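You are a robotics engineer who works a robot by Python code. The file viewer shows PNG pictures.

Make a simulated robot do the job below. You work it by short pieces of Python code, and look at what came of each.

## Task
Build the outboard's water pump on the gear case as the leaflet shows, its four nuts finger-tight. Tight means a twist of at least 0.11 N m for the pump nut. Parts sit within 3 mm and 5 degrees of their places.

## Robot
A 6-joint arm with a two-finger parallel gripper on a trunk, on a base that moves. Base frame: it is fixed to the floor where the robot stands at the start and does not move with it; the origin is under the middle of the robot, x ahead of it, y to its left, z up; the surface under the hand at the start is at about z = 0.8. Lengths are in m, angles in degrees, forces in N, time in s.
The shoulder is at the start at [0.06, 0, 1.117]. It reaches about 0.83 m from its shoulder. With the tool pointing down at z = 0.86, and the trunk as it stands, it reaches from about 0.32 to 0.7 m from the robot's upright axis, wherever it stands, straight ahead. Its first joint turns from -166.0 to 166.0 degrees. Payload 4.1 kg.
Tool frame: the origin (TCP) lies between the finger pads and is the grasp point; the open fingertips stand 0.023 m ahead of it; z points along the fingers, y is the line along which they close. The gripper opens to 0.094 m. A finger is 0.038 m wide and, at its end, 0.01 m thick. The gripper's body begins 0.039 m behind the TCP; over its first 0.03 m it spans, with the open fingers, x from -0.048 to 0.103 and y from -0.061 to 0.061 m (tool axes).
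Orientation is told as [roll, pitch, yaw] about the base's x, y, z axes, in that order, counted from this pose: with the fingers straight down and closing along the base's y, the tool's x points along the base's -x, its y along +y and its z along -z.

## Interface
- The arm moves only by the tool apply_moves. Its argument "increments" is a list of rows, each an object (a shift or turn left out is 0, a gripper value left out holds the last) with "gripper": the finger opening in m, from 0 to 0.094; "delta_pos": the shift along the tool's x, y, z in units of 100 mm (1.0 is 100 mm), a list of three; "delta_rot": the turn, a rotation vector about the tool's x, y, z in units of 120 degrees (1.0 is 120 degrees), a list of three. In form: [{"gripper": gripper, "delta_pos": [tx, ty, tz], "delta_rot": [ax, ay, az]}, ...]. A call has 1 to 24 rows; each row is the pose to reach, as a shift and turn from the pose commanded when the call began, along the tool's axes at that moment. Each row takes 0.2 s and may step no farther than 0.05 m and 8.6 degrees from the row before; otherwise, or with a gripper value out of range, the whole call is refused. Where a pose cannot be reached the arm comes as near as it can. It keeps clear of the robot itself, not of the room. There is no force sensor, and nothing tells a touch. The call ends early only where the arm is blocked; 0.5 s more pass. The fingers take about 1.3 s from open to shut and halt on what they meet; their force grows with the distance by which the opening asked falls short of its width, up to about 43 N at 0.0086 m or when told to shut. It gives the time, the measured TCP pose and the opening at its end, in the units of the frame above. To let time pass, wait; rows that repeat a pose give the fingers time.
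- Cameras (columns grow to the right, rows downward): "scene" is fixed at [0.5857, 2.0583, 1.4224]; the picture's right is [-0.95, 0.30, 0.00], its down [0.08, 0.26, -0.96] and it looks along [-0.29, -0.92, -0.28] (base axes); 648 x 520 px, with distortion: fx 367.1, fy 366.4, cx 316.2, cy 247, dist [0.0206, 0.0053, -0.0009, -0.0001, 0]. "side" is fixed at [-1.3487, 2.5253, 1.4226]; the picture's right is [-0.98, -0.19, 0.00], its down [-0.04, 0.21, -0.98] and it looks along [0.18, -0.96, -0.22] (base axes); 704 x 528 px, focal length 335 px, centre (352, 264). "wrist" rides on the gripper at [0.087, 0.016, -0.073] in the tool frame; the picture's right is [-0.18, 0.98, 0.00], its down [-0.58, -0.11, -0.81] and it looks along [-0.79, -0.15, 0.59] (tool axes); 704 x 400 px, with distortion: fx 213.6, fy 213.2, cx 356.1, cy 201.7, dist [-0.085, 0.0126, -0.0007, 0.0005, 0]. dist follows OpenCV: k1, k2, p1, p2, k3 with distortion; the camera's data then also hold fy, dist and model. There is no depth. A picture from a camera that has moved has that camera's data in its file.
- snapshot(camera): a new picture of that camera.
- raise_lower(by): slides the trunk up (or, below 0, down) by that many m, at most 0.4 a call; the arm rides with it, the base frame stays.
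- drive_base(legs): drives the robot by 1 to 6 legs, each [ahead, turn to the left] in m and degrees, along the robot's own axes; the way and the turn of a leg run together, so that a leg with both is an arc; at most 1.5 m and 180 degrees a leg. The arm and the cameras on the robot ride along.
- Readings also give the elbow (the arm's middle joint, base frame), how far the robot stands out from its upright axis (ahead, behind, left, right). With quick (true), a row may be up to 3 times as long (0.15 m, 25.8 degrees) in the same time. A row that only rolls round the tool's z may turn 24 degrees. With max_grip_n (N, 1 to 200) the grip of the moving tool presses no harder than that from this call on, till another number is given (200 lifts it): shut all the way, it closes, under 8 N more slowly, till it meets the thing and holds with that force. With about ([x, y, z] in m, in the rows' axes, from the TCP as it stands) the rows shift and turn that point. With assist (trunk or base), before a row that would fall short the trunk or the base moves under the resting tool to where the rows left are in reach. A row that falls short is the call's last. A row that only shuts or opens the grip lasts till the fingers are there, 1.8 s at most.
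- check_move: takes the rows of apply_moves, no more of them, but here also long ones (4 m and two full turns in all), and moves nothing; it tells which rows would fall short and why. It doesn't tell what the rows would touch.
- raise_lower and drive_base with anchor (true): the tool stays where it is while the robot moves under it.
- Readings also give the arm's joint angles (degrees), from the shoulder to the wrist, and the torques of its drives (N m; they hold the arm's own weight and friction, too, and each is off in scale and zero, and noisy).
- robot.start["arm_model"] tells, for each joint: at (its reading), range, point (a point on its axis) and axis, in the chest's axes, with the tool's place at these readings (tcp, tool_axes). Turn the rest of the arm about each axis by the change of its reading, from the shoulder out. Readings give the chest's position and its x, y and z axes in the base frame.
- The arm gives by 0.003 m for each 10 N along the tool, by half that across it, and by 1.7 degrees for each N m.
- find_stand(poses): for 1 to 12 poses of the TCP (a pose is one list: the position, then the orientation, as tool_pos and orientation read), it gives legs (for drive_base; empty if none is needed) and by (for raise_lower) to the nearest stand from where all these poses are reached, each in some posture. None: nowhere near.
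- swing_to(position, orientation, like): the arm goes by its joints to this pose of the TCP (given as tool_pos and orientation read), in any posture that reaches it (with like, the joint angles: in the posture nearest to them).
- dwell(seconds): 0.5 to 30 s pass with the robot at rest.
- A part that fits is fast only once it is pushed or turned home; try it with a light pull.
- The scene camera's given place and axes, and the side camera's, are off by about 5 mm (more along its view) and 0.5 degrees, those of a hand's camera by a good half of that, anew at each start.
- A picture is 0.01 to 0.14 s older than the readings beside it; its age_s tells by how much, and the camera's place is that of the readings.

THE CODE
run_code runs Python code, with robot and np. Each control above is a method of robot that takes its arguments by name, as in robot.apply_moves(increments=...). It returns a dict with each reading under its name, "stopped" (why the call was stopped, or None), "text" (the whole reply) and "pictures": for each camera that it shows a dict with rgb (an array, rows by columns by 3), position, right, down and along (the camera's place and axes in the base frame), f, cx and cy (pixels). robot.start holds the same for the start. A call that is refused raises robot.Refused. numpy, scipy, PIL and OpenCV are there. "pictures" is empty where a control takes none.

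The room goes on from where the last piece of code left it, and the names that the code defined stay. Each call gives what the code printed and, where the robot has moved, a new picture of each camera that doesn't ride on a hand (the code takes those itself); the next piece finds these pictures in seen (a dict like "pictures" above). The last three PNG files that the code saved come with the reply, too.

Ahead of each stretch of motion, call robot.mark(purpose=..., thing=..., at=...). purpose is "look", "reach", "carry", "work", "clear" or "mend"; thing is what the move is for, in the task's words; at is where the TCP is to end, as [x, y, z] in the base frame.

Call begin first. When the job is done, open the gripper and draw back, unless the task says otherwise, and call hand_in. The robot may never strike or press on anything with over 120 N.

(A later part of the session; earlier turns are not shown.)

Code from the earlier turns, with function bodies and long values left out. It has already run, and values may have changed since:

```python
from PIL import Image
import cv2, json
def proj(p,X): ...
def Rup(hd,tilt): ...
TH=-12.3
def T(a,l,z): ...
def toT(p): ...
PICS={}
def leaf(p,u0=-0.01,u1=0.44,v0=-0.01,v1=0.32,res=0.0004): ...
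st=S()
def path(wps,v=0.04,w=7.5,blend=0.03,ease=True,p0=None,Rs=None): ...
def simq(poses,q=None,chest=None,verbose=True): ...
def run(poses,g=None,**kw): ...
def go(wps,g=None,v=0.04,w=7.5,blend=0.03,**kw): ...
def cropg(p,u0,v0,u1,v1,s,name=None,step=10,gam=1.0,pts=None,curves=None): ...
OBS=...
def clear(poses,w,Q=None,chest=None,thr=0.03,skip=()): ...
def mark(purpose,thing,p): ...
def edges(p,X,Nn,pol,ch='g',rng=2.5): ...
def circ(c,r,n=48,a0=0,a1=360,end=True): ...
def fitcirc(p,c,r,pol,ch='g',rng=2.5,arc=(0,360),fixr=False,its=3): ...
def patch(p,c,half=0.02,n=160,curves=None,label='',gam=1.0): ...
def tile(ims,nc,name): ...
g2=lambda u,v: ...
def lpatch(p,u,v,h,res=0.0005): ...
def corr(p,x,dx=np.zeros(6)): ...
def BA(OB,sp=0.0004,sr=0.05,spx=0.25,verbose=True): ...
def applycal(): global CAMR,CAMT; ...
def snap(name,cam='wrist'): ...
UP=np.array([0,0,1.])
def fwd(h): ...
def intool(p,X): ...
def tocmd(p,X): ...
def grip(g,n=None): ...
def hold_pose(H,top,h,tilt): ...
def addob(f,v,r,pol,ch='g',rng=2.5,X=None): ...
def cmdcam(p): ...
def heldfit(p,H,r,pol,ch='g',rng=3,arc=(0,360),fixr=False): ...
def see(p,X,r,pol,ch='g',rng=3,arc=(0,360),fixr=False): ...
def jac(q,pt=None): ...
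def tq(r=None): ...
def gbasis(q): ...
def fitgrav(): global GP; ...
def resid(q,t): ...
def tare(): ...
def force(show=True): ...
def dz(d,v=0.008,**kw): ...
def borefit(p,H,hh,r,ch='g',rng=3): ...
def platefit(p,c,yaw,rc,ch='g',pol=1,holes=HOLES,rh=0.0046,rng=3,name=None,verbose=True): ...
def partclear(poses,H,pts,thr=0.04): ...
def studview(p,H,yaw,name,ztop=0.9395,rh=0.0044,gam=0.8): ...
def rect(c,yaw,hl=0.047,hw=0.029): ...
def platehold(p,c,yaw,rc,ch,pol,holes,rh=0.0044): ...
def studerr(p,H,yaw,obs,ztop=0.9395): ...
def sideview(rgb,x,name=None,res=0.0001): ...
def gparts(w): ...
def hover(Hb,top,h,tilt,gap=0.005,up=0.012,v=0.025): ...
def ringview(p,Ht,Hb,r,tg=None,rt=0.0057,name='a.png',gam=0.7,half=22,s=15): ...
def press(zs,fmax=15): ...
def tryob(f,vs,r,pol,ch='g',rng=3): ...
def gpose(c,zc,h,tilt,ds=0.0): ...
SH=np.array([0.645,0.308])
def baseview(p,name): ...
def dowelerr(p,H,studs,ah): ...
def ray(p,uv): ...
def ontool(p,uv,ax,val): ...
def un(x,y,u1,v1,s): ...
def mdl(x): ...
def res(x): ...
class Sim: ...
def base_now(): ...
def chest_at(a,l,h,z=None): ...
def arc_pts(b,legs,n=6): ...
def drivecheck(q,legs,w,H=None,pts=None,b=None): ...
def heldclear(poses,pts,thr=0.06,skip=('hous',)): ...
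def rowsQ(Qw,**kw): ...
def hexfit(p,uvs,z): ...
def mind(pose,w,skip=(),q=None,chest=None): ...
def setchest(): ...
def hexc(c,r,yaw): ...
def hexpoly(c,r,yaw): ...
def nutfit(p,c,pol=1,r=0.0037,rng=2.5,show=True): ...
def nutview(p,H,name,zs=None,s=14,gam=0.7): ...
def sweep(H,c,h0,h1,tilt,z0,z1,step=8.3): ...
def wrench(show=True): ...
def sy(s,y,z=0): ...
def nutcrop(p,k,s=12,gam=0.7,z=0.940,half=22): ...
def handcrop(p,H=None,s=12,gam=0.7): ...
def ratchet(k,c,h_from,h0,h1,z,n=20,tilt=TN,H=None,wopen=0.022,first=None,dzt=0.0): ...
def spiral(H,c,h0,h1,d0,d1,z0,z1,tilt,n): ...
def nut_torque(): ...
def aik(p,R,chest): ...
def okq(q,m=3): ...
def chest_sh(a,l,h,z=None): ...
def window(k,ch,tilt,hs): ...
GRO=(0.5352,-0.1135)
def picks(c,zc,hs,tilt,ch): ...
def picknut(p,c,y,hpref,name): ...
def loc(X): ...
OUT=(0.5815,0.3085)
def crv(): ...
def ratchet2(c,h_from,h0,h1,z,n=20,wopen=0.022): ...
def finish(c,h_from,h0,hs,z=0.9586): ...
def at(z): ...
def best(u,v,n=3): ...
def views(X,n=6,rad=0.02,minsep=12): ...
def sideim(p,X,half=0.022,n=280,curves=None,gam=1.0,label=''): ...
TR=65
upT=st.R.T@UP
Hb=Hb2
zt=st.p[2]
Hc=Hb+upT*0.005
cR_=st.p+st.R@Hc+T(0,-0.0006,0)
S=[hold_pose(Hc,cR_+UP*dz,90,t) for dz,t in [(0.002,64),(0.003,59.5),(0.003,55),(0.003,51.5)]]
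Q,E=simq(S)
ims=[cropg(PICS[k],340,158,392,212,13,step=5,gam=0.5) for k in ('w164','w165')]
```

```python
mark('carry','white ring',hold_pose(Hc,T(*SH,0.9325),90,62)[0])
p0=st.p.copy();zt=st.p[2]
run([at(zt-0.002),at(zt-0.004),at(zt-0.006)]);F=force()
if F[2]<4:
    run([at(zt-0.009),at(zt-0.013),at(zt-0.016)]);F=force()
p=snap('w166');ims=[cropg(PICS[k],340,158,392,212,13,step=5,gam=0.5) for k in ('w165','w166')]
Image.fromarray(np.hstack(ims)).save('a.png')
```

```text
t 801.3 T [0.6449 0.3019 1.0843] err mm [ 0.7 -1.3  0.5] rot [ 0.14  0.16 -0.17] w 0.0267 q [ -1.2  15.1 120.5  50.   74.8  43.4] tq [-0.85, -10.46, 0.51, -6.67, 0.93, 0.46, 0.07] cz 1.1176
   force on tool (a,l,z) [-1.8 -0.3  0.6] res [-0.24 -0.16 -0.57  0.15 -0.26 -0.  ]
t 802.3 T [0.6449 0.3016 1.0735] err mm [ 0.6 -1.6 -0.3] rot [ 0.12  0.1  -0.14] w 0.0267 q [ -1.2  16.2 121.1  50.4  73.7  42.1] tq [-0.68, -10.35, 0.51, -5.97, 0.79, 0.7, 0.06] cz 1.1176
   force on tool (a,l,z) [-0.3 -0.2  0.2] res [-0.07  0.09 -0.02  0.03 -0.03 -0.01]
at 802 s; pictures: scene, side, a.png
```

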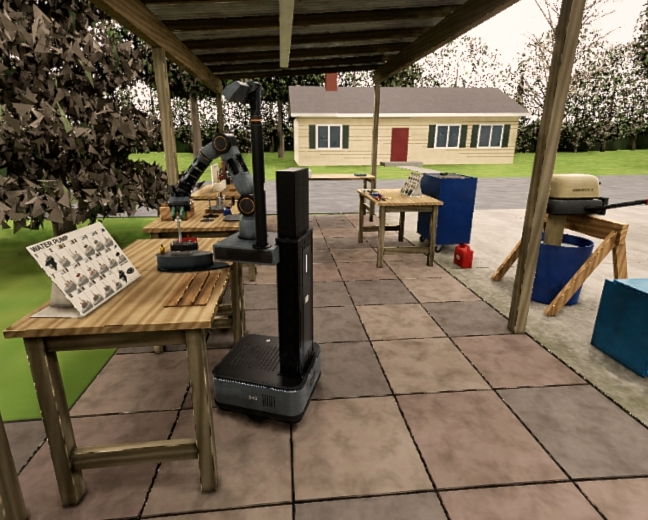

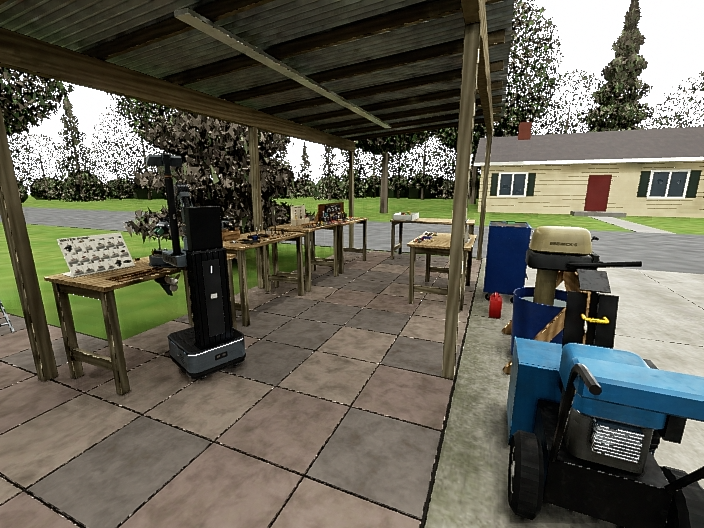

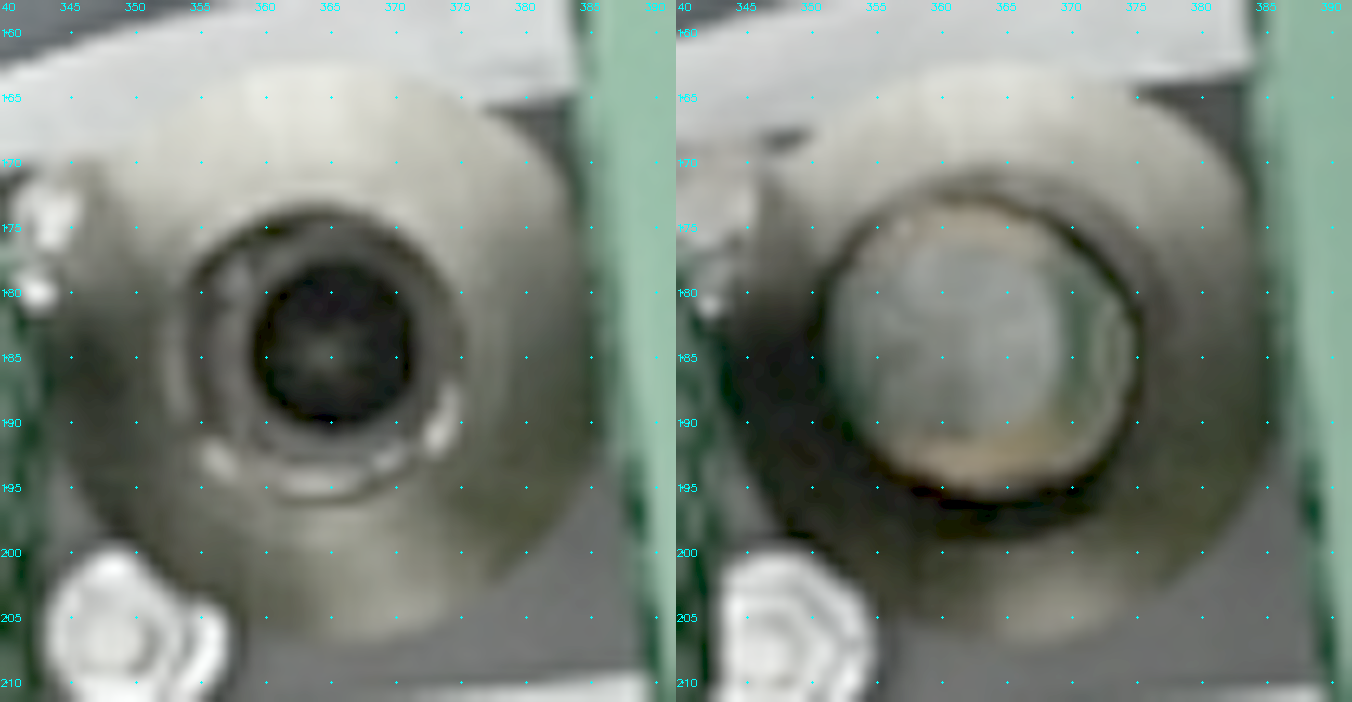

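```python
c0=st.p+st.R@Hc;print(toT(c0));cxy=toT(c0)[:2]+[0.0003,0]
zs=[1.040,1.033,1.024,1.014,1.003];ts=[53,56.5,60,63,65]
S1=[hold_pose(Hc,T(*cxy,z_),90,t) for z_,t in zip(zs,ts)]
S2=[hold_pose(Hc,T(*cxy,z_),90,65) for z_ in (0.995,0.982,0.968,0.955,0.945,0.9395,0.9375)]
Q,E=simq(S1+S2);clear(S1+S2,0.027,Q,thr=0.03)
run(S1);F=force();p=snap('w167')
if abs(F).max()<4:
    run(S2);F=force();p=snap('w168')
Image.fromarray(p['rgb']).save('b.png')
Image.fromarray(cropg(p,290,110,440,250,6,step=0,gam=0.7)).save('a.png')
```

```text
[0.6435 0.3099 1.044 ]
n 12 maxerr 0.0 maxstep [1. 3. 0. 2. 2. 3.] min [ -1.  17. 118.  51.  74.  21.] max [  3.  39. 121.  59.  80.  40.] end [  3.  39. 118.  59.  75.  21.]
clear: fing-shaft 7.7@2, fing-sNR 8.3@11, fing-sFR 8.9@11, fing-NR 9.7@11, fing-FR 10.3@11, fing-H 10.9@11, fing-NL 14.6@11, fing-FL 15.2@11, fing-sNL 17.1@11, fing-sFL 17.7@11, cam-shaft 19.6@11, fing-Hn 22.2@11
t 803.8 T [0.6448 0.295  1.0296] err mm [ 0.2 -1.4 -0.8] rot [0.03 0.12 0.07] w 0.0267 q [  2.8  28.7 120.1  57.8  79.9  29.1] tq [-0.87, -12.65, 0.53, -4.49, 0.67, 0.86, 0.06] cz 1.1176
   force on tool (a,l,z) [-0.3 -0.6  0.9] res [-0.26 -0.35  0.19  0.   -0.13 -0.02]
t 805.6 T [0.6454 0.2962 0.9645] err mm [ 0.9 -0.2 -0.4] rot [-0.07  0.15  0.07] w 0.0267 q [  2.8  38.9 118.4  59.3  75.3  21.6] tq [-0.52, -13.33, 0.31, -4.07, 0.59, 1.01, 0.08] cz 1.1176
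   force on tool (a,l,z) [-0.5  0.3 -0. ] res [ 0.09  0.22 -0.35  0.06 -0.04  0.  ]
at 806 s; pictures: scene, side, b.png, a.png
```

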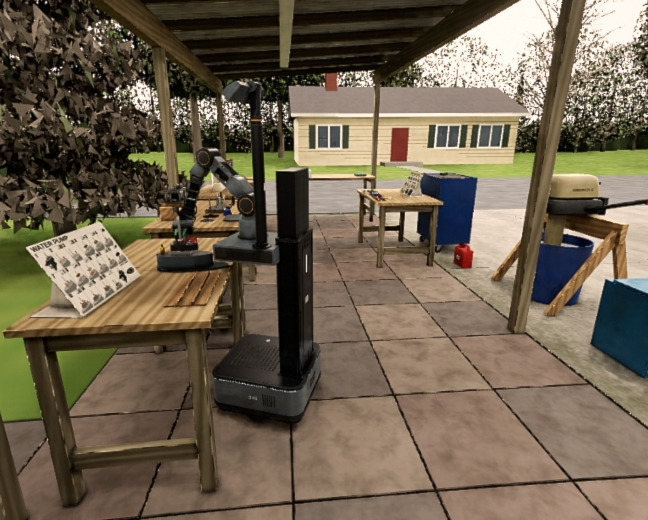

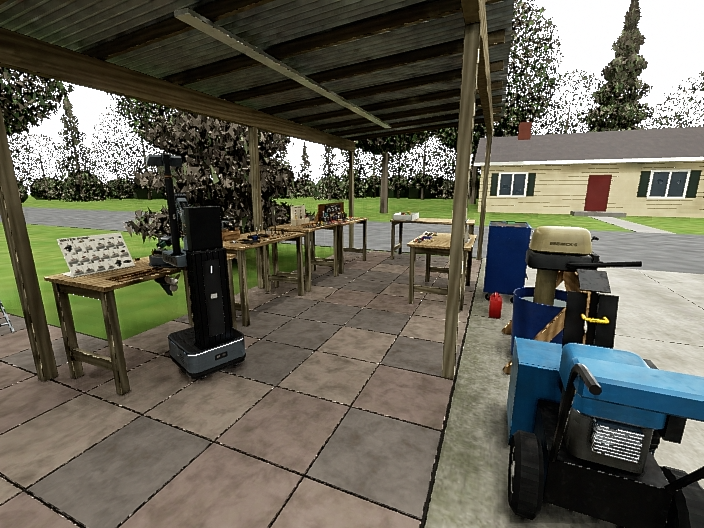

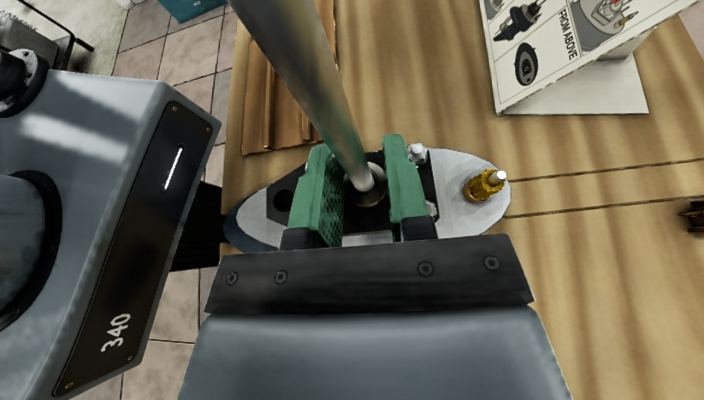

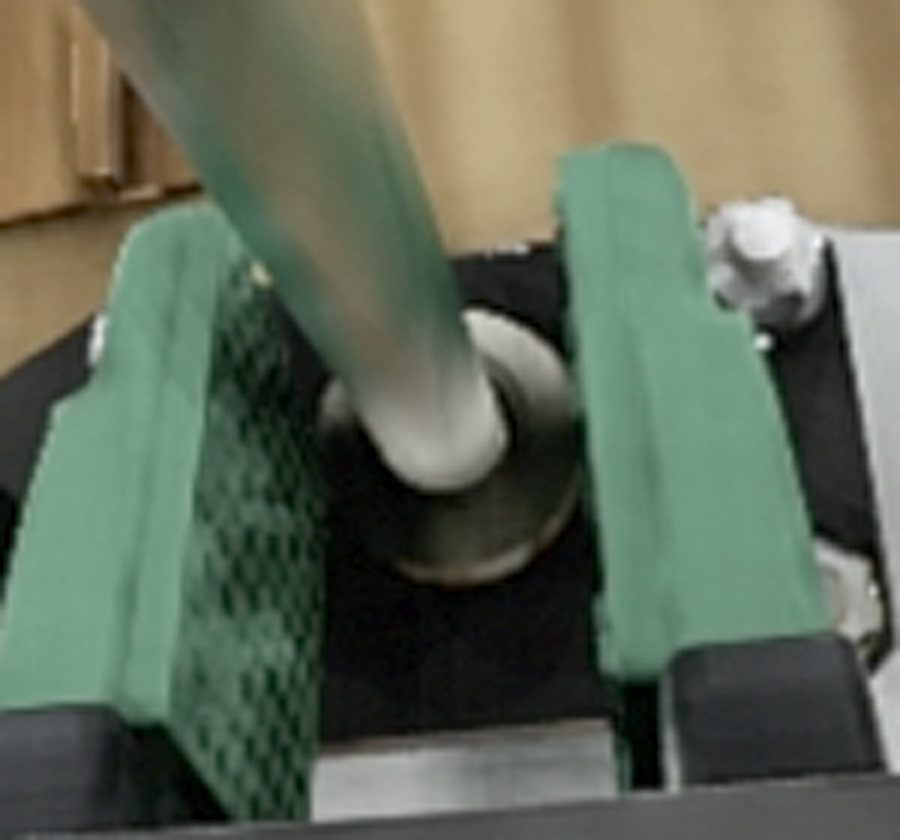

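```python
mark('work','white ring',st.p-UP*0.006)
p0=st.p.copy()
run([at(0.9630),at(0.9612)],g=0.0,max_grip_n=25);F=force()
for z_ in (0.9594,0.9578,0.9563,0.955):
    if F[2]>10: break
    run([at(z_)]);F=force()
p=snap('w169');Image.fromarray(np.hstack([cropg(PICS[k],325,145,405,225,8,step=0,gam=0.5) for k in ('w168','w169')])).save('a.png')
```

```text
t 806.5 T [0.6446 0.2949 0.9609] err mm [ 0.1 -1.5 -0.3] rot [-0.07  0.15  0.07] w 0.0264 q [  2.8  39.6 118.3  59.4  75.1  21.2] tq [-0.6, -14.13, 0.35, -3.58, 0.51, 1.04, 0.09] cz 1.1176
   force on tool (a,l,z) [ 0.   0.2 -0.1] res [ 0.01 -0.52  0.06 -0.01 -0.02  0.01]
t 807.0 T [0.644  0.2946 0.9606] err mm [-0.5 -1.9  1.2] rot [-0.07  0.15  0.07] w 0.0264 q [  2.8  39.9 118.2  59.5  75.   20.9] tq [-0.64, -13.43, 0.42, -3.88, 0.57, 0.99, 0.05] cz 1.1176
   force on tool (a,l,z) [-0.5 -0.   0.3] res [-0.03  0.22 -0.26  0.05 -0.07 -0.03]
t 807.5 T [0.6452 0.2958 0.9569] err mm [ 0.7 -0.6 -0.9] rot [-0.07  0.15  0.07] w 0.0264 q [  2.7  40.2 118.1  59.5  74.8  20.7] tq [-0.61, -13.52, 0.33, -3.87, 0.56, 0.98, 0.05] cz 1.1176
   force on tool (a,l,z) [-0.5  0.1  0.3] res [ 0.    0.17 -0.27  0.04 -0.08 -0.03]
t 808.0 T [0.6445 0.2964 0.9561] err mm [-0.1 -0.  -0.2] rot [-0.07  0.15  0.07] w 0.0264 q [  2.7  40.4 118.   59.6  74.8  20.6] tq [-0.63, -13.35, 0.35, -3.94, 0.59, 0.98, 0.04] cz 1.1176
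   force on tool (a,l,z) [-0.6 -0.   0.3] res [-0.02  0.36 -0.36  0.08 -0.08 -0.04]
t 808.6 T [0.6441 0.2966 0.9551] err mm [-0.4  0.2  0.1] rot [-0.07  0.15  0.07] w 0.0264 q [  2.8  40.7 117.9  59.6  74.7  20.4] tq [-0.8, -13.24, 0.38, -3.39, 0.51, 0.76, 0.05] cz 1.1176
   force on tool (a,l,z) [-0.5 -0.6  2. ] res [-0.19  0.51  0.17 -0.   -0.3  -0.03]
at 809 s; pictures: scene, side, a.png
```

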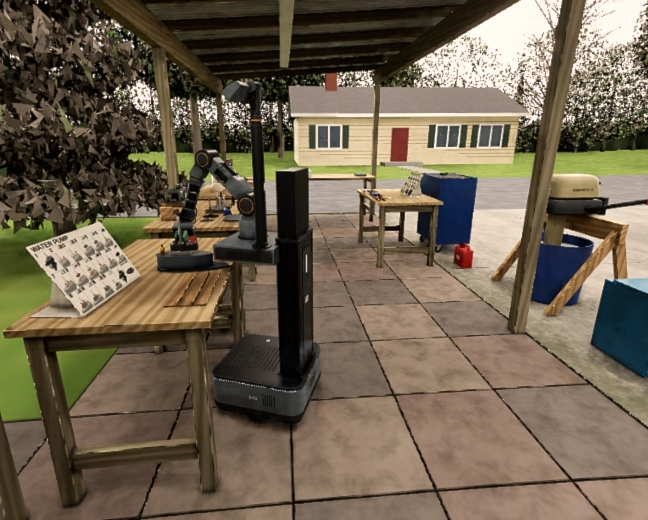

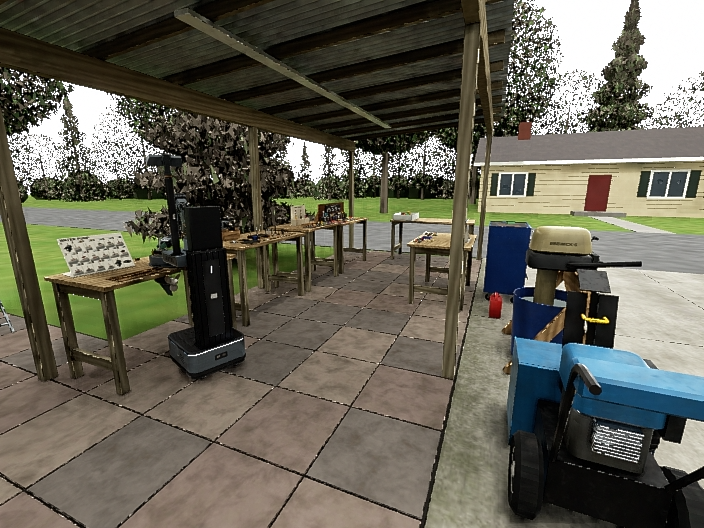

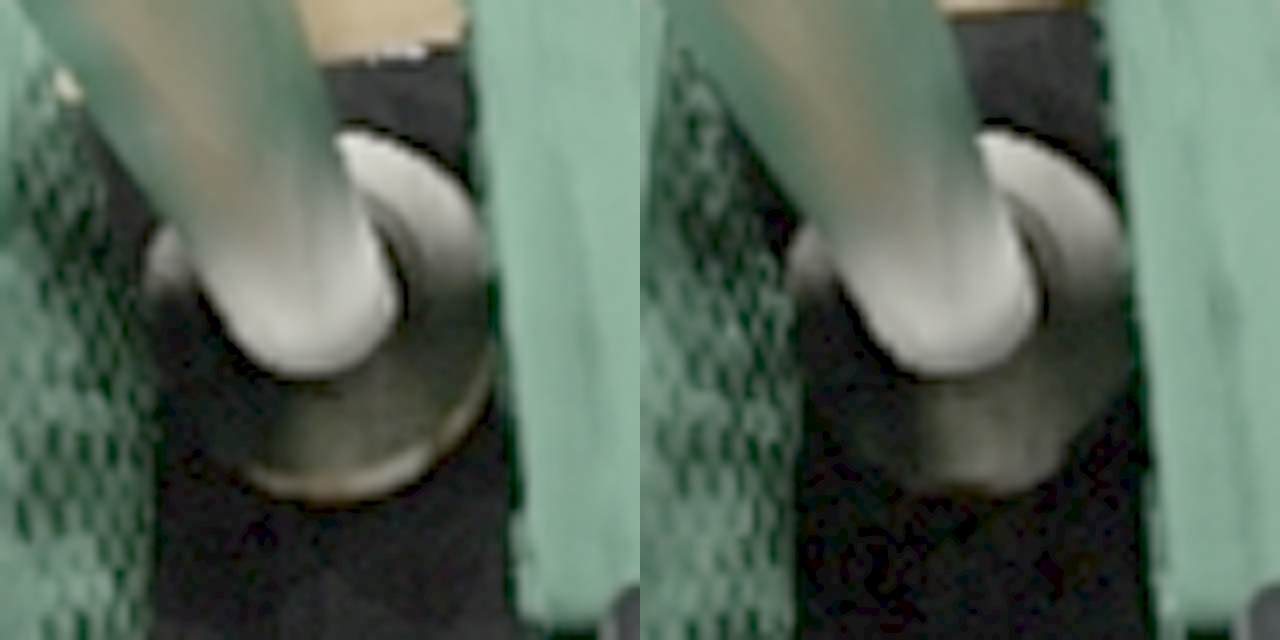

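```python
for z_ in (0.9532,0.9518):
    run([at(z_)]);F=force()
    if F[2]>9: break
p=snap('w170');Image.fromarray(np.hstack([cropg(PICS[k],325,145,405,225,8,step=0,gam=0.4) for k in ('w169','w170')])).save('a.png')
```

```text
t 808.9 T [0.644  0.2965 0.9549] err mm [-0.5  0.1  1.7] rot [-0.01 -0.04 -0.09] w 0.0264 q [  2.8  40.8 117.9  59.7  74.8  20.2] tq [-0.11, -10.84, 0.5, -3.16, 0.13, -0.17, 0.14] cz 1.1177
   force on tool (a,l,z) [-0.3  1.2  7.6] res [ 0.5   2.91  0.39 -0.38 -1.23  0.06]
t 809.3 T [0.6439 0.2965 0.9547] err mm [-0.6  0.1  2.9] rot [ 0.17 -0.17  0.03] w 0.0264 q [  2.9  41.  117.8  59.7  74.9  20.1] tq [0.08, -9.87, 0.44, -3.03, -0.12, -0.76, 0.12] cz 1.1177
   force on tool (a,l,z) [-0.2  2.  11.2] res [ 0.69  3.91  0.5  -0.63 -1.82  0.04]
at 809 s; pictures: scene, side, a.png
```

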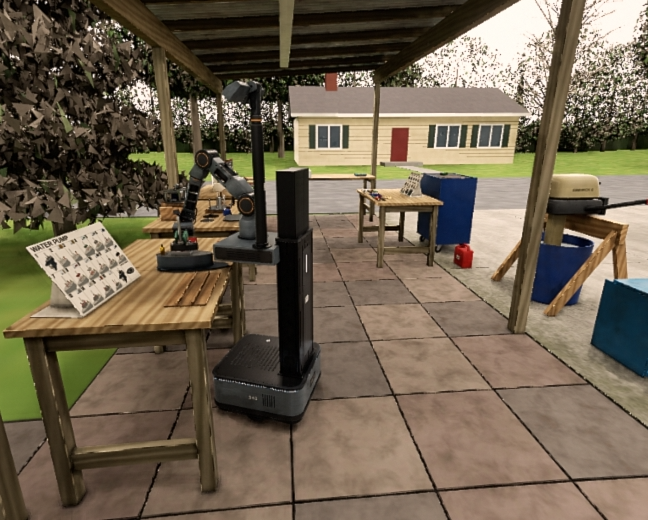

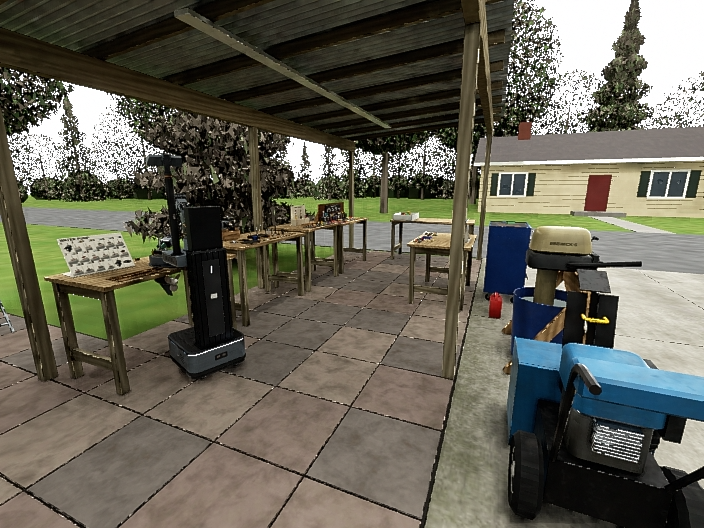

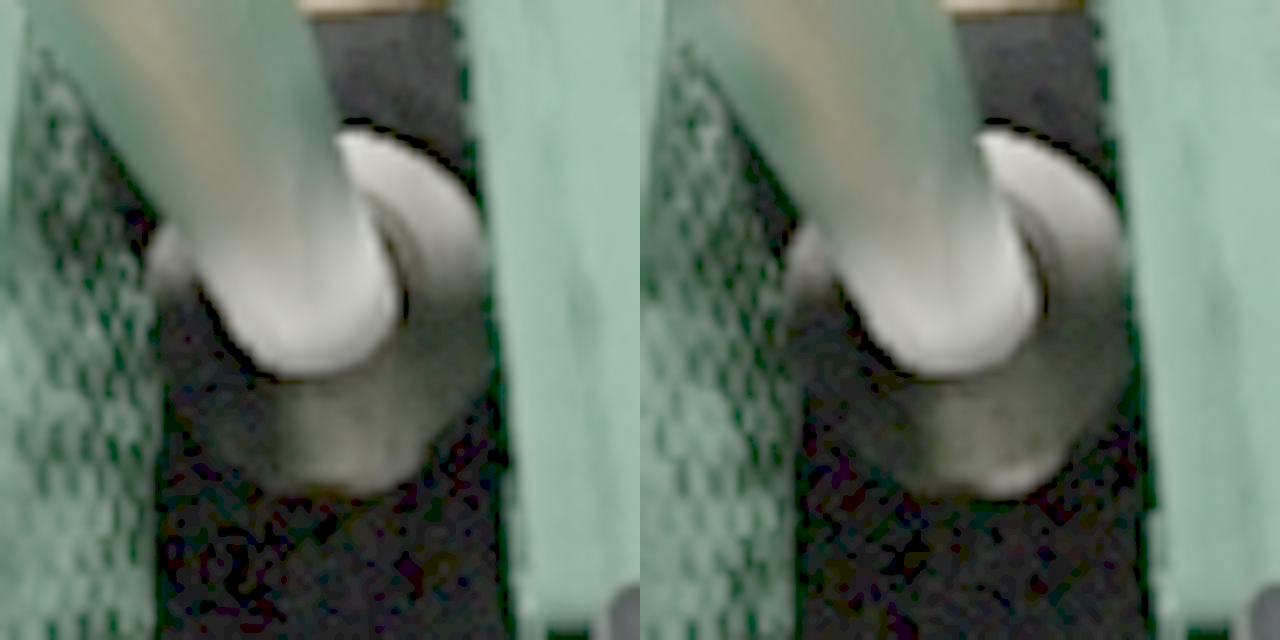

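```python
X=T(*OUT,0.9255);vs=views(X,10,minsep=7)
def enh(im):
    g=im.astype(float).mean(2);g=cv2.GaussianBlur(g,(0,0),3);return np.dstack([np.clip(g/45,0,1)**0.7*255]*3).astype(np.uint8)
ims=[sideim(PICS[k],X,half=0.016,label=k) for z_,k,uv,d in vs]
ims=[np.maximum(enh(i),(i*0+0))  for i in ims]
print([(k,round(z_,3),round(np.degrees(np.arcsin(-d[2])))) for z_,k,uv,d in vs])
Image.fromarray(np.vstack([np.hstack(ims[:5]),np.hstack(ims[5:10])])).save('a.png')
rows=[]
for u,n_ in ((0.25,3),(0.32,3)):
    bb=best(u,0.255,8)[::3][:n_];print(bb)
    rows.append(np.hstack([leaf(PICS[k],u-0.035,u+0.025,0.21 if u>0.3 else 0.235,0.31,0.00013)[:430,:450] for s,k in bb]))
Image.fromarray((255*(np.vstack(rows)/255.)**0.65).astype(np.uint8)).save('b.png')
```

```text
[('w52', np.float64(0.099), 59), ('w15', np.float64(0.112), 29), ('w63', np.float64(0.118), 50), ('n247', np.float64(0.128), 59), ('w71', np.float64(0.13), 45), ('n217', np.float64(0.133), 56), ('n147', np.float64(0.142), 84), ('n148', np.float64(0.142), 73), ('w131', np.float64(0.147), 53), ('n179', np.float64(0.148), 70)]
[(np.float64(3108.855386777128), 'w103'), (np.float64(2840.34811089036), 'w88'), (np.float64(2801.183527427122), 'w94')]
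[(np.float64(7098.870613395622), 'n252'), (np.float64(6576.044136842731), 'n242'), (np.float64(6406.023707570395), 'n234')]
at 809 s; pictures: a.png, b.png
```

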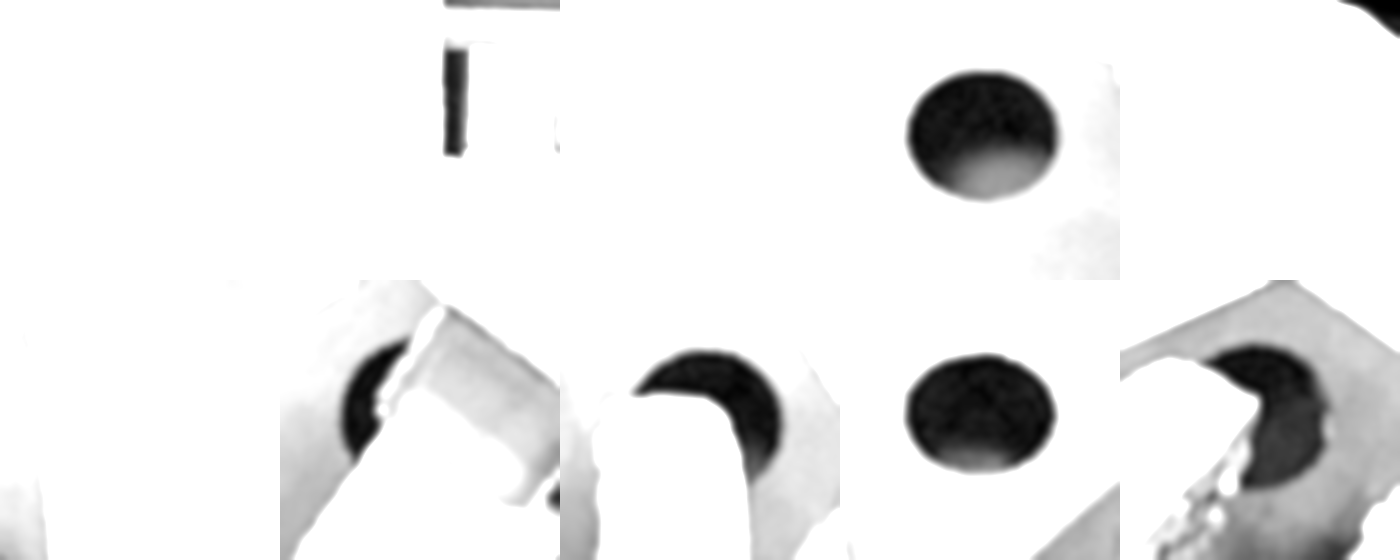

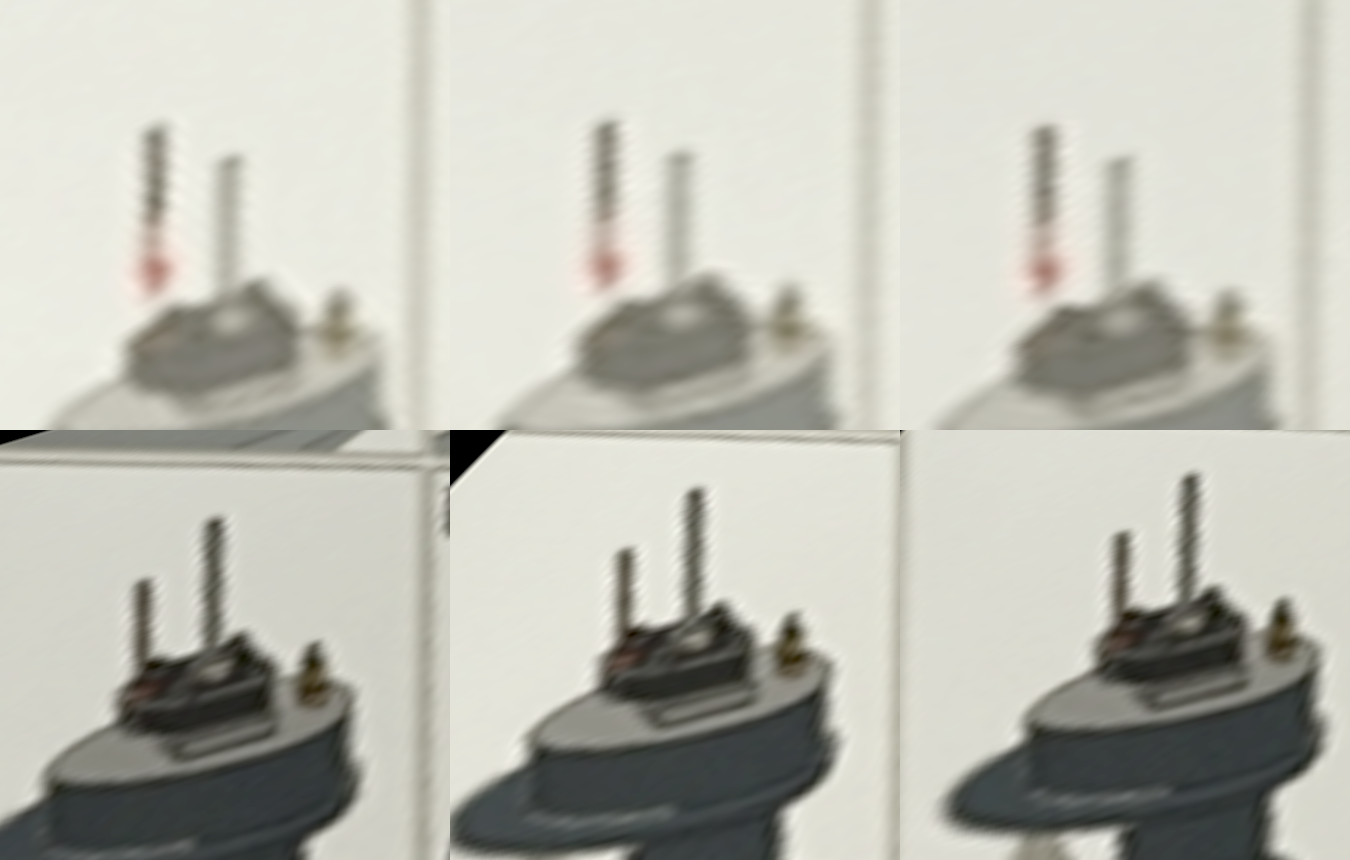

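```python
keys=list(PICS.keys());late=keys[keys.index('w115'):]
cand=[]
for k in late:
    pp=PICS[k];uv=proj(pp,X)
    if not np.isfinite(uv).all() or not(15<uv[0]<690 and 15<uv[1]<225): continue
    if 290<uv[0]<430 and uv[1]>128: continue
    d=X-pp['position'];el=np.degrees(np.arcsin(-d[2]/np.linalg.norm(d)));cand.append((round(el),k,round(np.linalg.norm(d),3)))
cand.sort();print(cand)
sel=[c_ for c_ in cand if c_[0]>=52];sel=sel[::max(1,len(sel)//10)][:10]
ims=[]
for el,k,d in sel:
    pp=PICS[k];c,rr,e,n=fitcirc(pp,X,0.0087,1,'g',3);print(k,el,toT(c),round(rr*1000,2),round(e,2))
    im=enh(sideim(pp,c,half=0.014));ov=sideim(pp,c,half=0.014,curves=[circ(c-UP*dz,rr)[0] for dz in (0.014,0.018)],label=k)
    m=(ov[...,0]>150)&(ov[...,1]<60)|((ov[...,0]<60)&(ov[...,1]>200));im[m]=ov[m];ims.append(im)
while len(ims)<10: ims.append(ims[0]*0)
Image.fromarray(np.vstack([np.hstack(ims[:5]),np.hstack(ims[5:10])])).save('a.png')
```

```text
[(47, 'w115', np.float64(0.343)), (50, 'n242', np.float64(0.186)), (50, 'n244', np.float64(0.187)), (50, 'n246', np.float64(0.186)), (50, 'n248', np.float64(0.188)), (50, 'n249', np.float64(0.188)), (50, 'n250', np.float64(0.187)), (50, 'n251', np.float64(0.188)), (50, 'n252', np.float64(0.186)), (50, 'n256', np.float64(0.187)), (50, 'n257', np.float64(0.188)), (51, 'n218', np.float64(0.186)), (51, 'n219', np.float64(0.184)), (51, 'n232', np.float64(0.188)), (51, 'n234', np.float64(0.187)), (51, 'n236', np.float64(0.188)), (51, 'n238', np.float64(0.187)), (51, 'n240', np.float64(0.187)), (51, 'n253', np.float64(0.186)), (51, 'n254', np.float64(0.186)), (51, 'n255', np.float64(0.188)), (51, 'w145', np.float64(0.191)), (51, 'w153', np.float64(0.191)), (52, 'n220', np.float64(0.184)), (52, 'w144', np.float64(0.195)), (52, 'w151', np.float64(0.196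)), (52, 'w152', np.float64(0.195)), (53, 'w131', np.float64(0.185)), (53, 'w143', np.float64(0.203)), (53, 'w150', np.float64(0.198)), (54, 'w149', np.float64(0.199)), (56, 'n203', np.float64(0.176)), (56, 'n209', np.float64(0.174)), (56, 'n213', np.float64(0.174)), (56, 'n215', np.float64(0.173)), (56, 'n217', np.float64(0.173)), (57, 'n205', np.float64(0.175)), (57, 'n207', np.float64(0.174)), (57, 'n211', np.float64(0.175)), (58, 'w132', np.float64(0.21)), (58, 'w169', np.float64(0.163)), (58, 'w170', np.float64(0.163)), (59, 'n233', np.float64(0.17)), (59, 'n237', np.float64(0.169)), (59, 'n239', np.float64(0.168)), (59, 'n241', np.float64(0.168)), (59, 'n243', np.float64(0.169)), (59, 'n245', np.float64(0.168)), (59, 'n247', np.float64(0.167)), (60, 'n235', np.float64(0.17)), (60, 'w168', np.float64(0.172))]
n220 52 [0.5789 0.3095 0.9255] 9.02 0.11
w151 52 [0.5803 0.3071 0.9255] 8.91 0.08
w131 53 [0.5811 0.3075 0.9255] 8.91 0.1
w150 53 [0.5789 0.3066 0.9255] 8.92 0.07
n203 56 [0.5811 0.3103 0.9255] 8.81 0.22
n213 56 [0.5818 0.3084 0.9255] 9.27 0.3
n217 56 [0.5816 0.3099 0.9255] 8.23 0.34
n207 57 [0.4854 1.0813 0.9255] 785.96 9.0
w132 58 [0.5801 0.3073 0.9255] 8.87 0.1
w170 58 [0.5795 0.3082 0.9255] 9.03 0.1
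at 809 s; pictures: a.png
```

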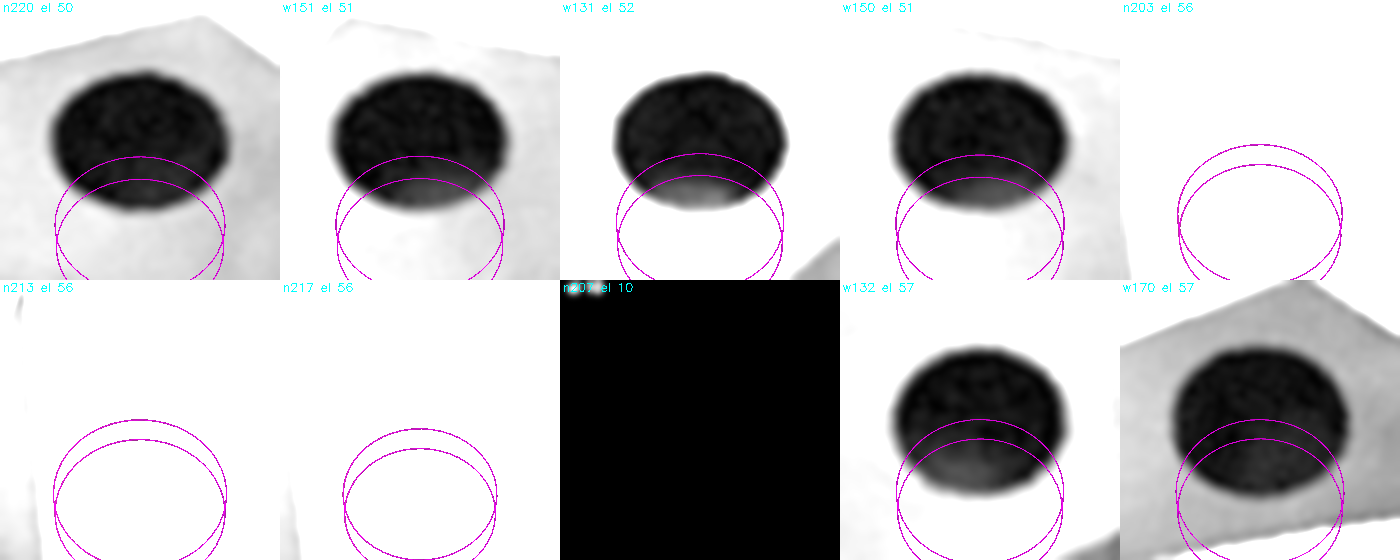

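```python
OUT=(0.5802,0.308);ZH=0.9255
OBS['H']=('b',0.601,0.692,0.279,0.337,ZH);OBS['Hn']=('b',0.567,0.601,0.29,0.326,ZH);OBS['ring']=('c',*SH,0.0142,ZH+0.011)
for h in (60,65,70,75,80):
    for tl in (60,65):
        po=gpose(OUT,ZH+0.001,h,tl,0);q_=aik(*po,st.chest);po2=gpose(OUT,1.02,h,tl,0);print(h,tl,q_.round(),aik(*po2,st.chest).round(),end=' ');clear([po],0.024,[q_],thr=0.02)
hG=45;ph,Rh=gpose(GRO,0.8212+0.012,hG,TR,0)
s0=st.p.copy();s0[2]=0.9555
PP=[(s0,st.R),(s0,st.R)]+path([(s0+T(0,-0.004,0.022),st.R),(s0+T(0,-0.05,0.04),st.R),(T(0.57,0.08,0.99),Rup(TH+65,TR)),(ph+UP*0.04,Rh),(ph,Rh)],v=0.042,blend=0.015,p0=s0)+[(ph,Rh)]
G=[0.0,0.031]+[0.031]*(len(PP)-2)
Q,E=simq(PP);clear(PP,0.031,Q,thr=0.04);print(np.array([toT(a) for a,b_ in PP[:8]]))
```

```text
60 60 [ 10.  28. 147.  87.  60.   5.] [ 10.   5. 149.  76.  63.  29.] clear: fing-Hn 1.5@0, fing-H 2.2@0, fing-NR 4.6@0, fing-sNR 9.0@0, fing-NL 16.8@0, fing-sNL 18.4@0
60 65 [ 12.  32. 146.  87.  65.   2.] [ 12.   9. 149.  78.  68.  24.] clear: fing-Hn 1.4@0, fing-H 2.1@0, fing-NR 4.6@0, fing-sNR 9.0@0, fing-NL 18.6@0
65 60 [ 10.  29. 144.  81.  61.   8.] [ 10.   7. 146.  71.  65.  29.] clear: fing-Hn 1.5@0, fing-H 1.6@0, fing-NR 4.3@0, fing-sNR 8.7@0, fing-NL 15.6@0, fing-sNL 17.1@0
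65 65 [ 12.  32. 143.  81.  66.   4.] [ 12.  11. 146.  73.  70.  24.] clear: fing-Hn 1.4@0, fing-H 1.5@0, fing-NR 4.3@0, fing-sNR 8.7@0, fing-NL 17.3@0, fing-sNL 19.4@0
70 60 [  9.  30. 142.  76.  62.   9.] [  9.   9. 144.  67.  68.  29.] clear: fing-H 1.5@0, fing-Hn 1.5@0, fing-NR 3.6@0, fing-sNR 8.0@0, fing-NL 14.1@0, fing-sNL 15.7@0
70 65 [ 11.  33. 141.  76.  66.   7.] [ 11.  13. 143.  69.  72.  25.] clear: fing-H 1.4@0, fing-Hn 1.4@0, fing-NR 3.6@0, fing-sNR 8.0@0, fing-NL 15.8@0, fing-sNL 17.9@0
75 60 [  9.  31. 139.  71.  63.  11.] [  9.  11. 141.  63.  70.  29.] clear: fing-H 1.5@0, fing-Hn 1.5@0, fing-NR 2.7@0, fing-sNR 6.0@0, fing-NL 12.5@0, fing-sNL 14.1@0
75 65 [ 10.  34. 138.  71.  67.   8.] [ 10.  14. 141.  65.  74.  25.] clear: fing-H 1.4@0, fing-Hn 1.4@0, fing-NR 2.7@0, fing-sNR 6.4@0, fing-NL 14.1@0, fing-sNL 16.2@0
80 60 [  8.  31. 137.  66.  64.  13.] [  8.  13. 138.  60.  72.  29.] clear: fing-NR 1.4@0, fing-H 1.5@0, fing-Hn 1.5@0, fing-sNR 3.7@0, fing-NL 10.8@0, fing-sNL 12.4@0
80 65 [ 10.  35. 135.  66.  69.  10.] [ 10.  16. 138.  61.  76.  25.] clear: fing-NR 1.1@0, fing-H 1.4@0, fing-Hn 1.4@0, fing-sNR 3.9@0, fing-NL 12.3@0, fing-sNL 14.4@0
n 17 maxerr 0.0 maxstep [7. 6. 8. 4. 4. 3.] min [ 3. 36. 71. 49. 75. 20.] max [ 56.  72. 118.  60.  88.  32.] end [56. 72. 71. 51. 87. 31.]
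clear: fing-ring 1.5@0, fing-NR 1.6@0, fing-FR 1.6@0, fing-sNR 3.1@0, fing-H 3.5@0, fing-sFR 4.1@0, fing-shaft 9.7@0, fing-NL 10.2@0, fing-FL 10.7@0, fing-org 11.9@16, fing-sNL 12.7@0, fing-sFL 13.3@0, cam-shaft 15.1@0, fing-Hn 17.7@0, body-shaft 31.6@0, body-FR 32.5@0, body-NR 32.5@0, body-sFR 34.5@0, body-sNR 34.5@0, fing-table 34.6@16, body-H 38.0@0
[[0.6445 0.2964 0.9555]
 [0.6445 0.2964 0.9555]
 [0.6445 0.2904 0.9732]
 [0.6443 0.2574 0.991 ]
 [0.633  0.2206 0.9946]
 [0.6166 0.1841 0.9934]
 [0.6003 0.1477 0.9922]
 [0.5839 0.1112 0.991 ]]
at 809 s; pictures: none, as the robot has not moved
```

```python
mark('clear','white ring',PP[3][0])
run(PP[:5],g=G[:5]) if False else None
mark('reach','grommet',ph-UP*0.018)
run(PP,g=G)
p=snap('w171')
c,rr,e,n=fitcirc(p,T(*GRO,0.8212),0.0048,1,'r',3);print(toT(c),rr,e,n)
u,v=np.round(proj(p,c)).astype(int)
Image.fromarray(cropg(p,u-35,v-30,u+35,v+40,10,step=0,curves=[circ(c,rr)[0],circ(c,0.0085)[0],circ(c-UP*0.021,0.0085)[0]])).save('a.png')
Image.fromarray(p['rgb']).save('b.png')
```

```text
t 813.2 T [ 0.525  -0.1243  0.859 ] err mm [-1.1 -1.7 -1.1] rot [-0.13  0.04  0.02] w 0.0314 q [56.4 71.7 71.1 50.4 87.2 30.8] tq [-0.55, -19.81, 0.47, -4.93, 0.78, 0.87, 0.03] cz 1.1176
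[ 0.5348 -0.1144  0.8212] 0.005034355014824061 0.38941906161981 48
at 813 s; pictures: scene, side, a.png, b.png
```

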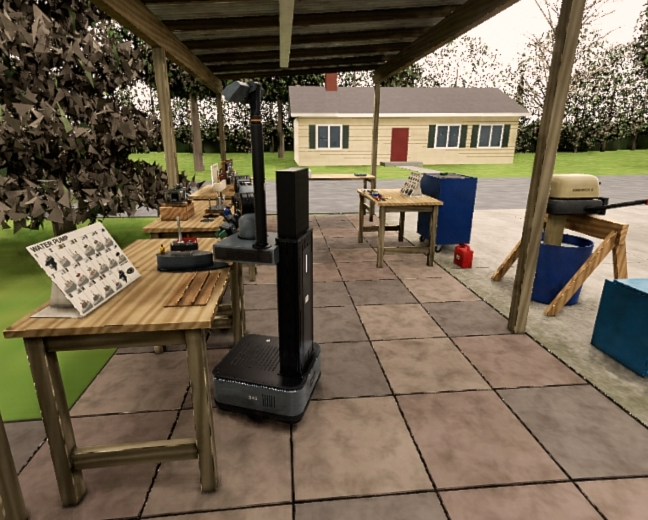

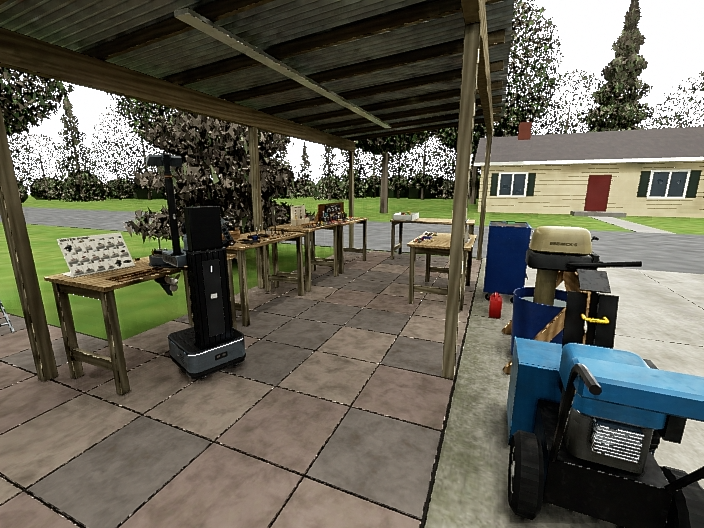

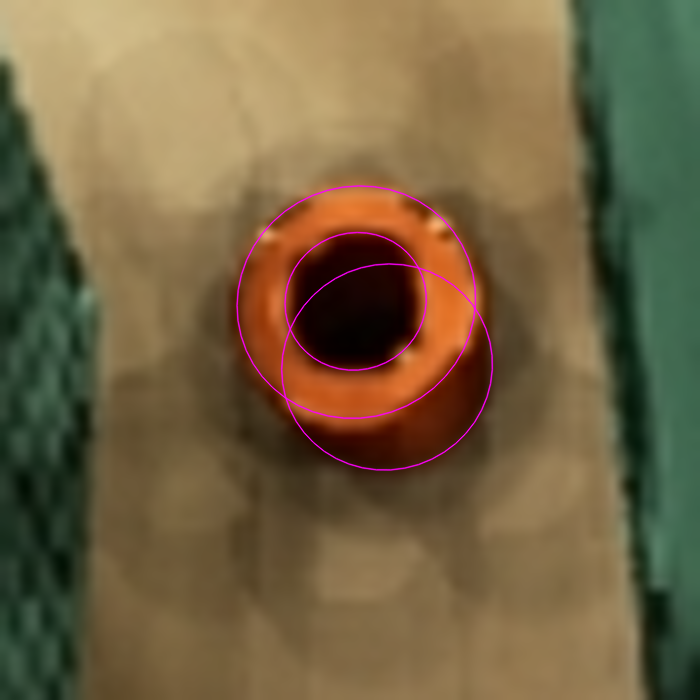

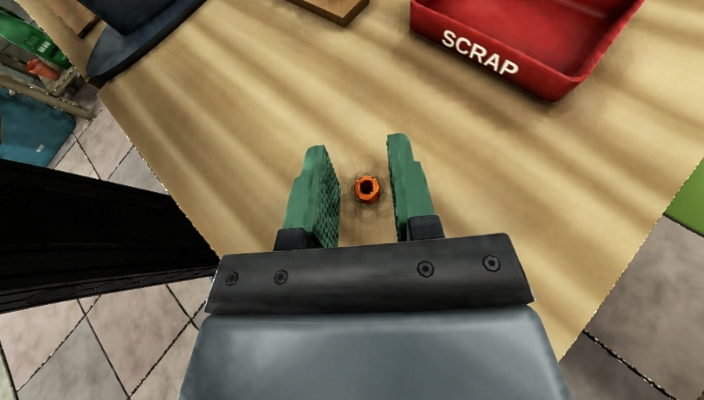

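```python
cG=c.copy()
Image.fromarray(np.hstack([cropg(PICS[k],338,156,392,214,7,step=5,gam=0.5) for k in ('w156','w158','w167','w168')])).save('a.png')
for k in ('w156','w158','w165','w166','w167','w168','w170'):
    g=PICS[k]['rgb'].astype(float).mean(2)
    col=g[155:170,368:372].mean(1);print(k,col.round().astype(int), g[202:213,366:372].mean(1).round().astype(int))
```

```text
w156 [ 97  92  87  78  72  66  56  62 142 228 225 218 214 207 197] [77 81 81 61 39 22  6  2  3  3  5]
w158 [115 115 116 114 115 113 113 115 150 197 196 188 181 176 158] [ 47  47  58  98 139 122  62  33  33  34  35]
w165 [ 95 160 177 179 183 185 186 183 182 174 172 168 161 156 154] [ 82  84  89  90  79  60  54  55  51  60 143]
w166 [169 163 165 172 171 167 164 167 170 163 161 155 142 126 117] [51 62 71 75 68 53 47 48 49 45 55]
w167 [131 130 129 127 126 123 122 129 147 148 141 130 117 103  89] [ 40  38  55 107 125  65  26  20  21  22  26]
w168 [ 15  16  15  14  12   6  44 149 173 158 149 134 115  94  77] [30 37 51 52 31  7  1  2  2  3  3]
w170 [  9   8   8   7   5   1  38 131 147 133 120 107  94  78  65] [28 34 40 33 15  1  1  1  1  1  2]
at 813 s; pictures: a.png
```

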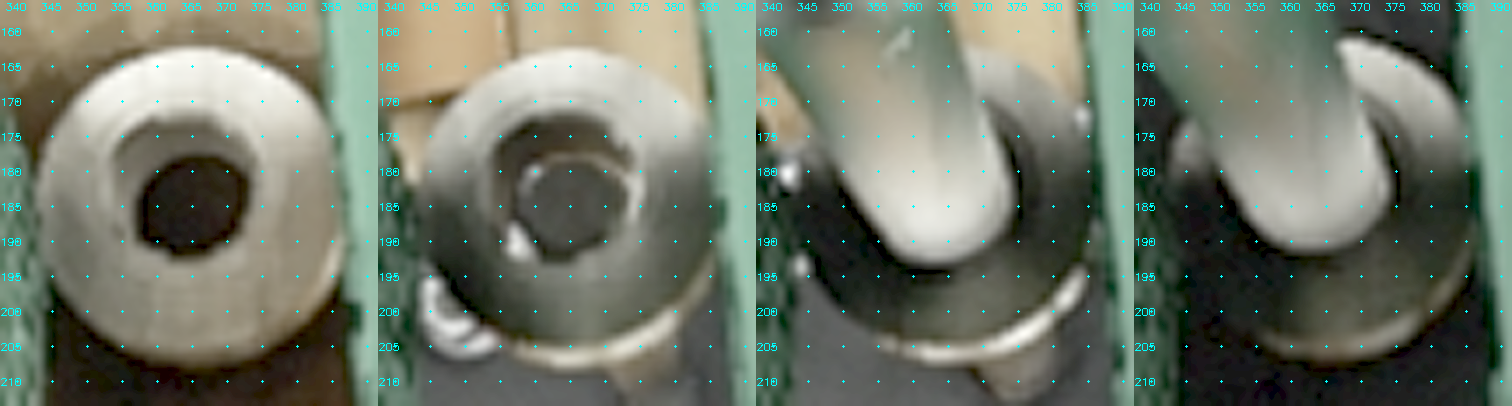

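```python
cc=toT(tocmd(PICS['w171'],cG));print(cc)
pg,Rg=gpose(cc[:2],0.8132,hG,TR,0.001)
go([(pg,Rg)],v=0.01)
p=snap('w172');c,rr,e,n=fitcirc(p,T(*toT(cG)[:2],0.8212),0.005,1,'r',3);H=intool(p,c);print(H*1000,toT(c),rr)
if abs(H[1])<0.0025:
    grip(0.0,30);p=snap('w173')
    c,rr,e,n=fitcirc(p,c,0.005,1,'r',3);print(toT(c),rr,e,n);HGt=intool(p,c);print(HGt*1000)
u,v=np.round(proj(p,c)).astype(int)
Image.fromarray(cropg(p,u-35,v-30,u+35,v+40,10,step=0,curves=[circ(c,rr)[0],circ(c,0.0085)[0],circ(c-UP*0.02,0.0085)[0]])).save('a.png')
```

```text
[ 0.5359 -0.1117  0.8221]
t 814.3 T [ 0.5249 -0.1228  0.8409] err mm [-1.2 -1.3  0.8] rot [-0.25  0.08 -0.06] w 0.0314 q [56.3 74.3 69.8 50.5 86.2 29.9] tq [-0.55, -19.58, 0.39, -4.72, 0.75, 0.87, 0.04] cz 1.1176
[-11.1059   0.671   19.1692] [ 0.5346 -0.1143  0.8212] 0.005287016138727566
t 816.1 T [ 0.5248 -0.1229  0.8406] err mm [-1.3 -1.5  0.5] rot [-0.25  0.08 -0.06] w 0.0157 q [56.3 74.4 69.7 50.5 86.2 29.9] tq [-0.47, -18.71, 0.5, -5.36, 0.66, 0.99, 0.1] cz 1.1176
[ 0.5343 -0.1139  0.8212] 0.0052971308174043705 0.40778925886400463 44
[-10.7109   0.1469  19.2837]
at 816 s; pictures: scene, side, a.png
```

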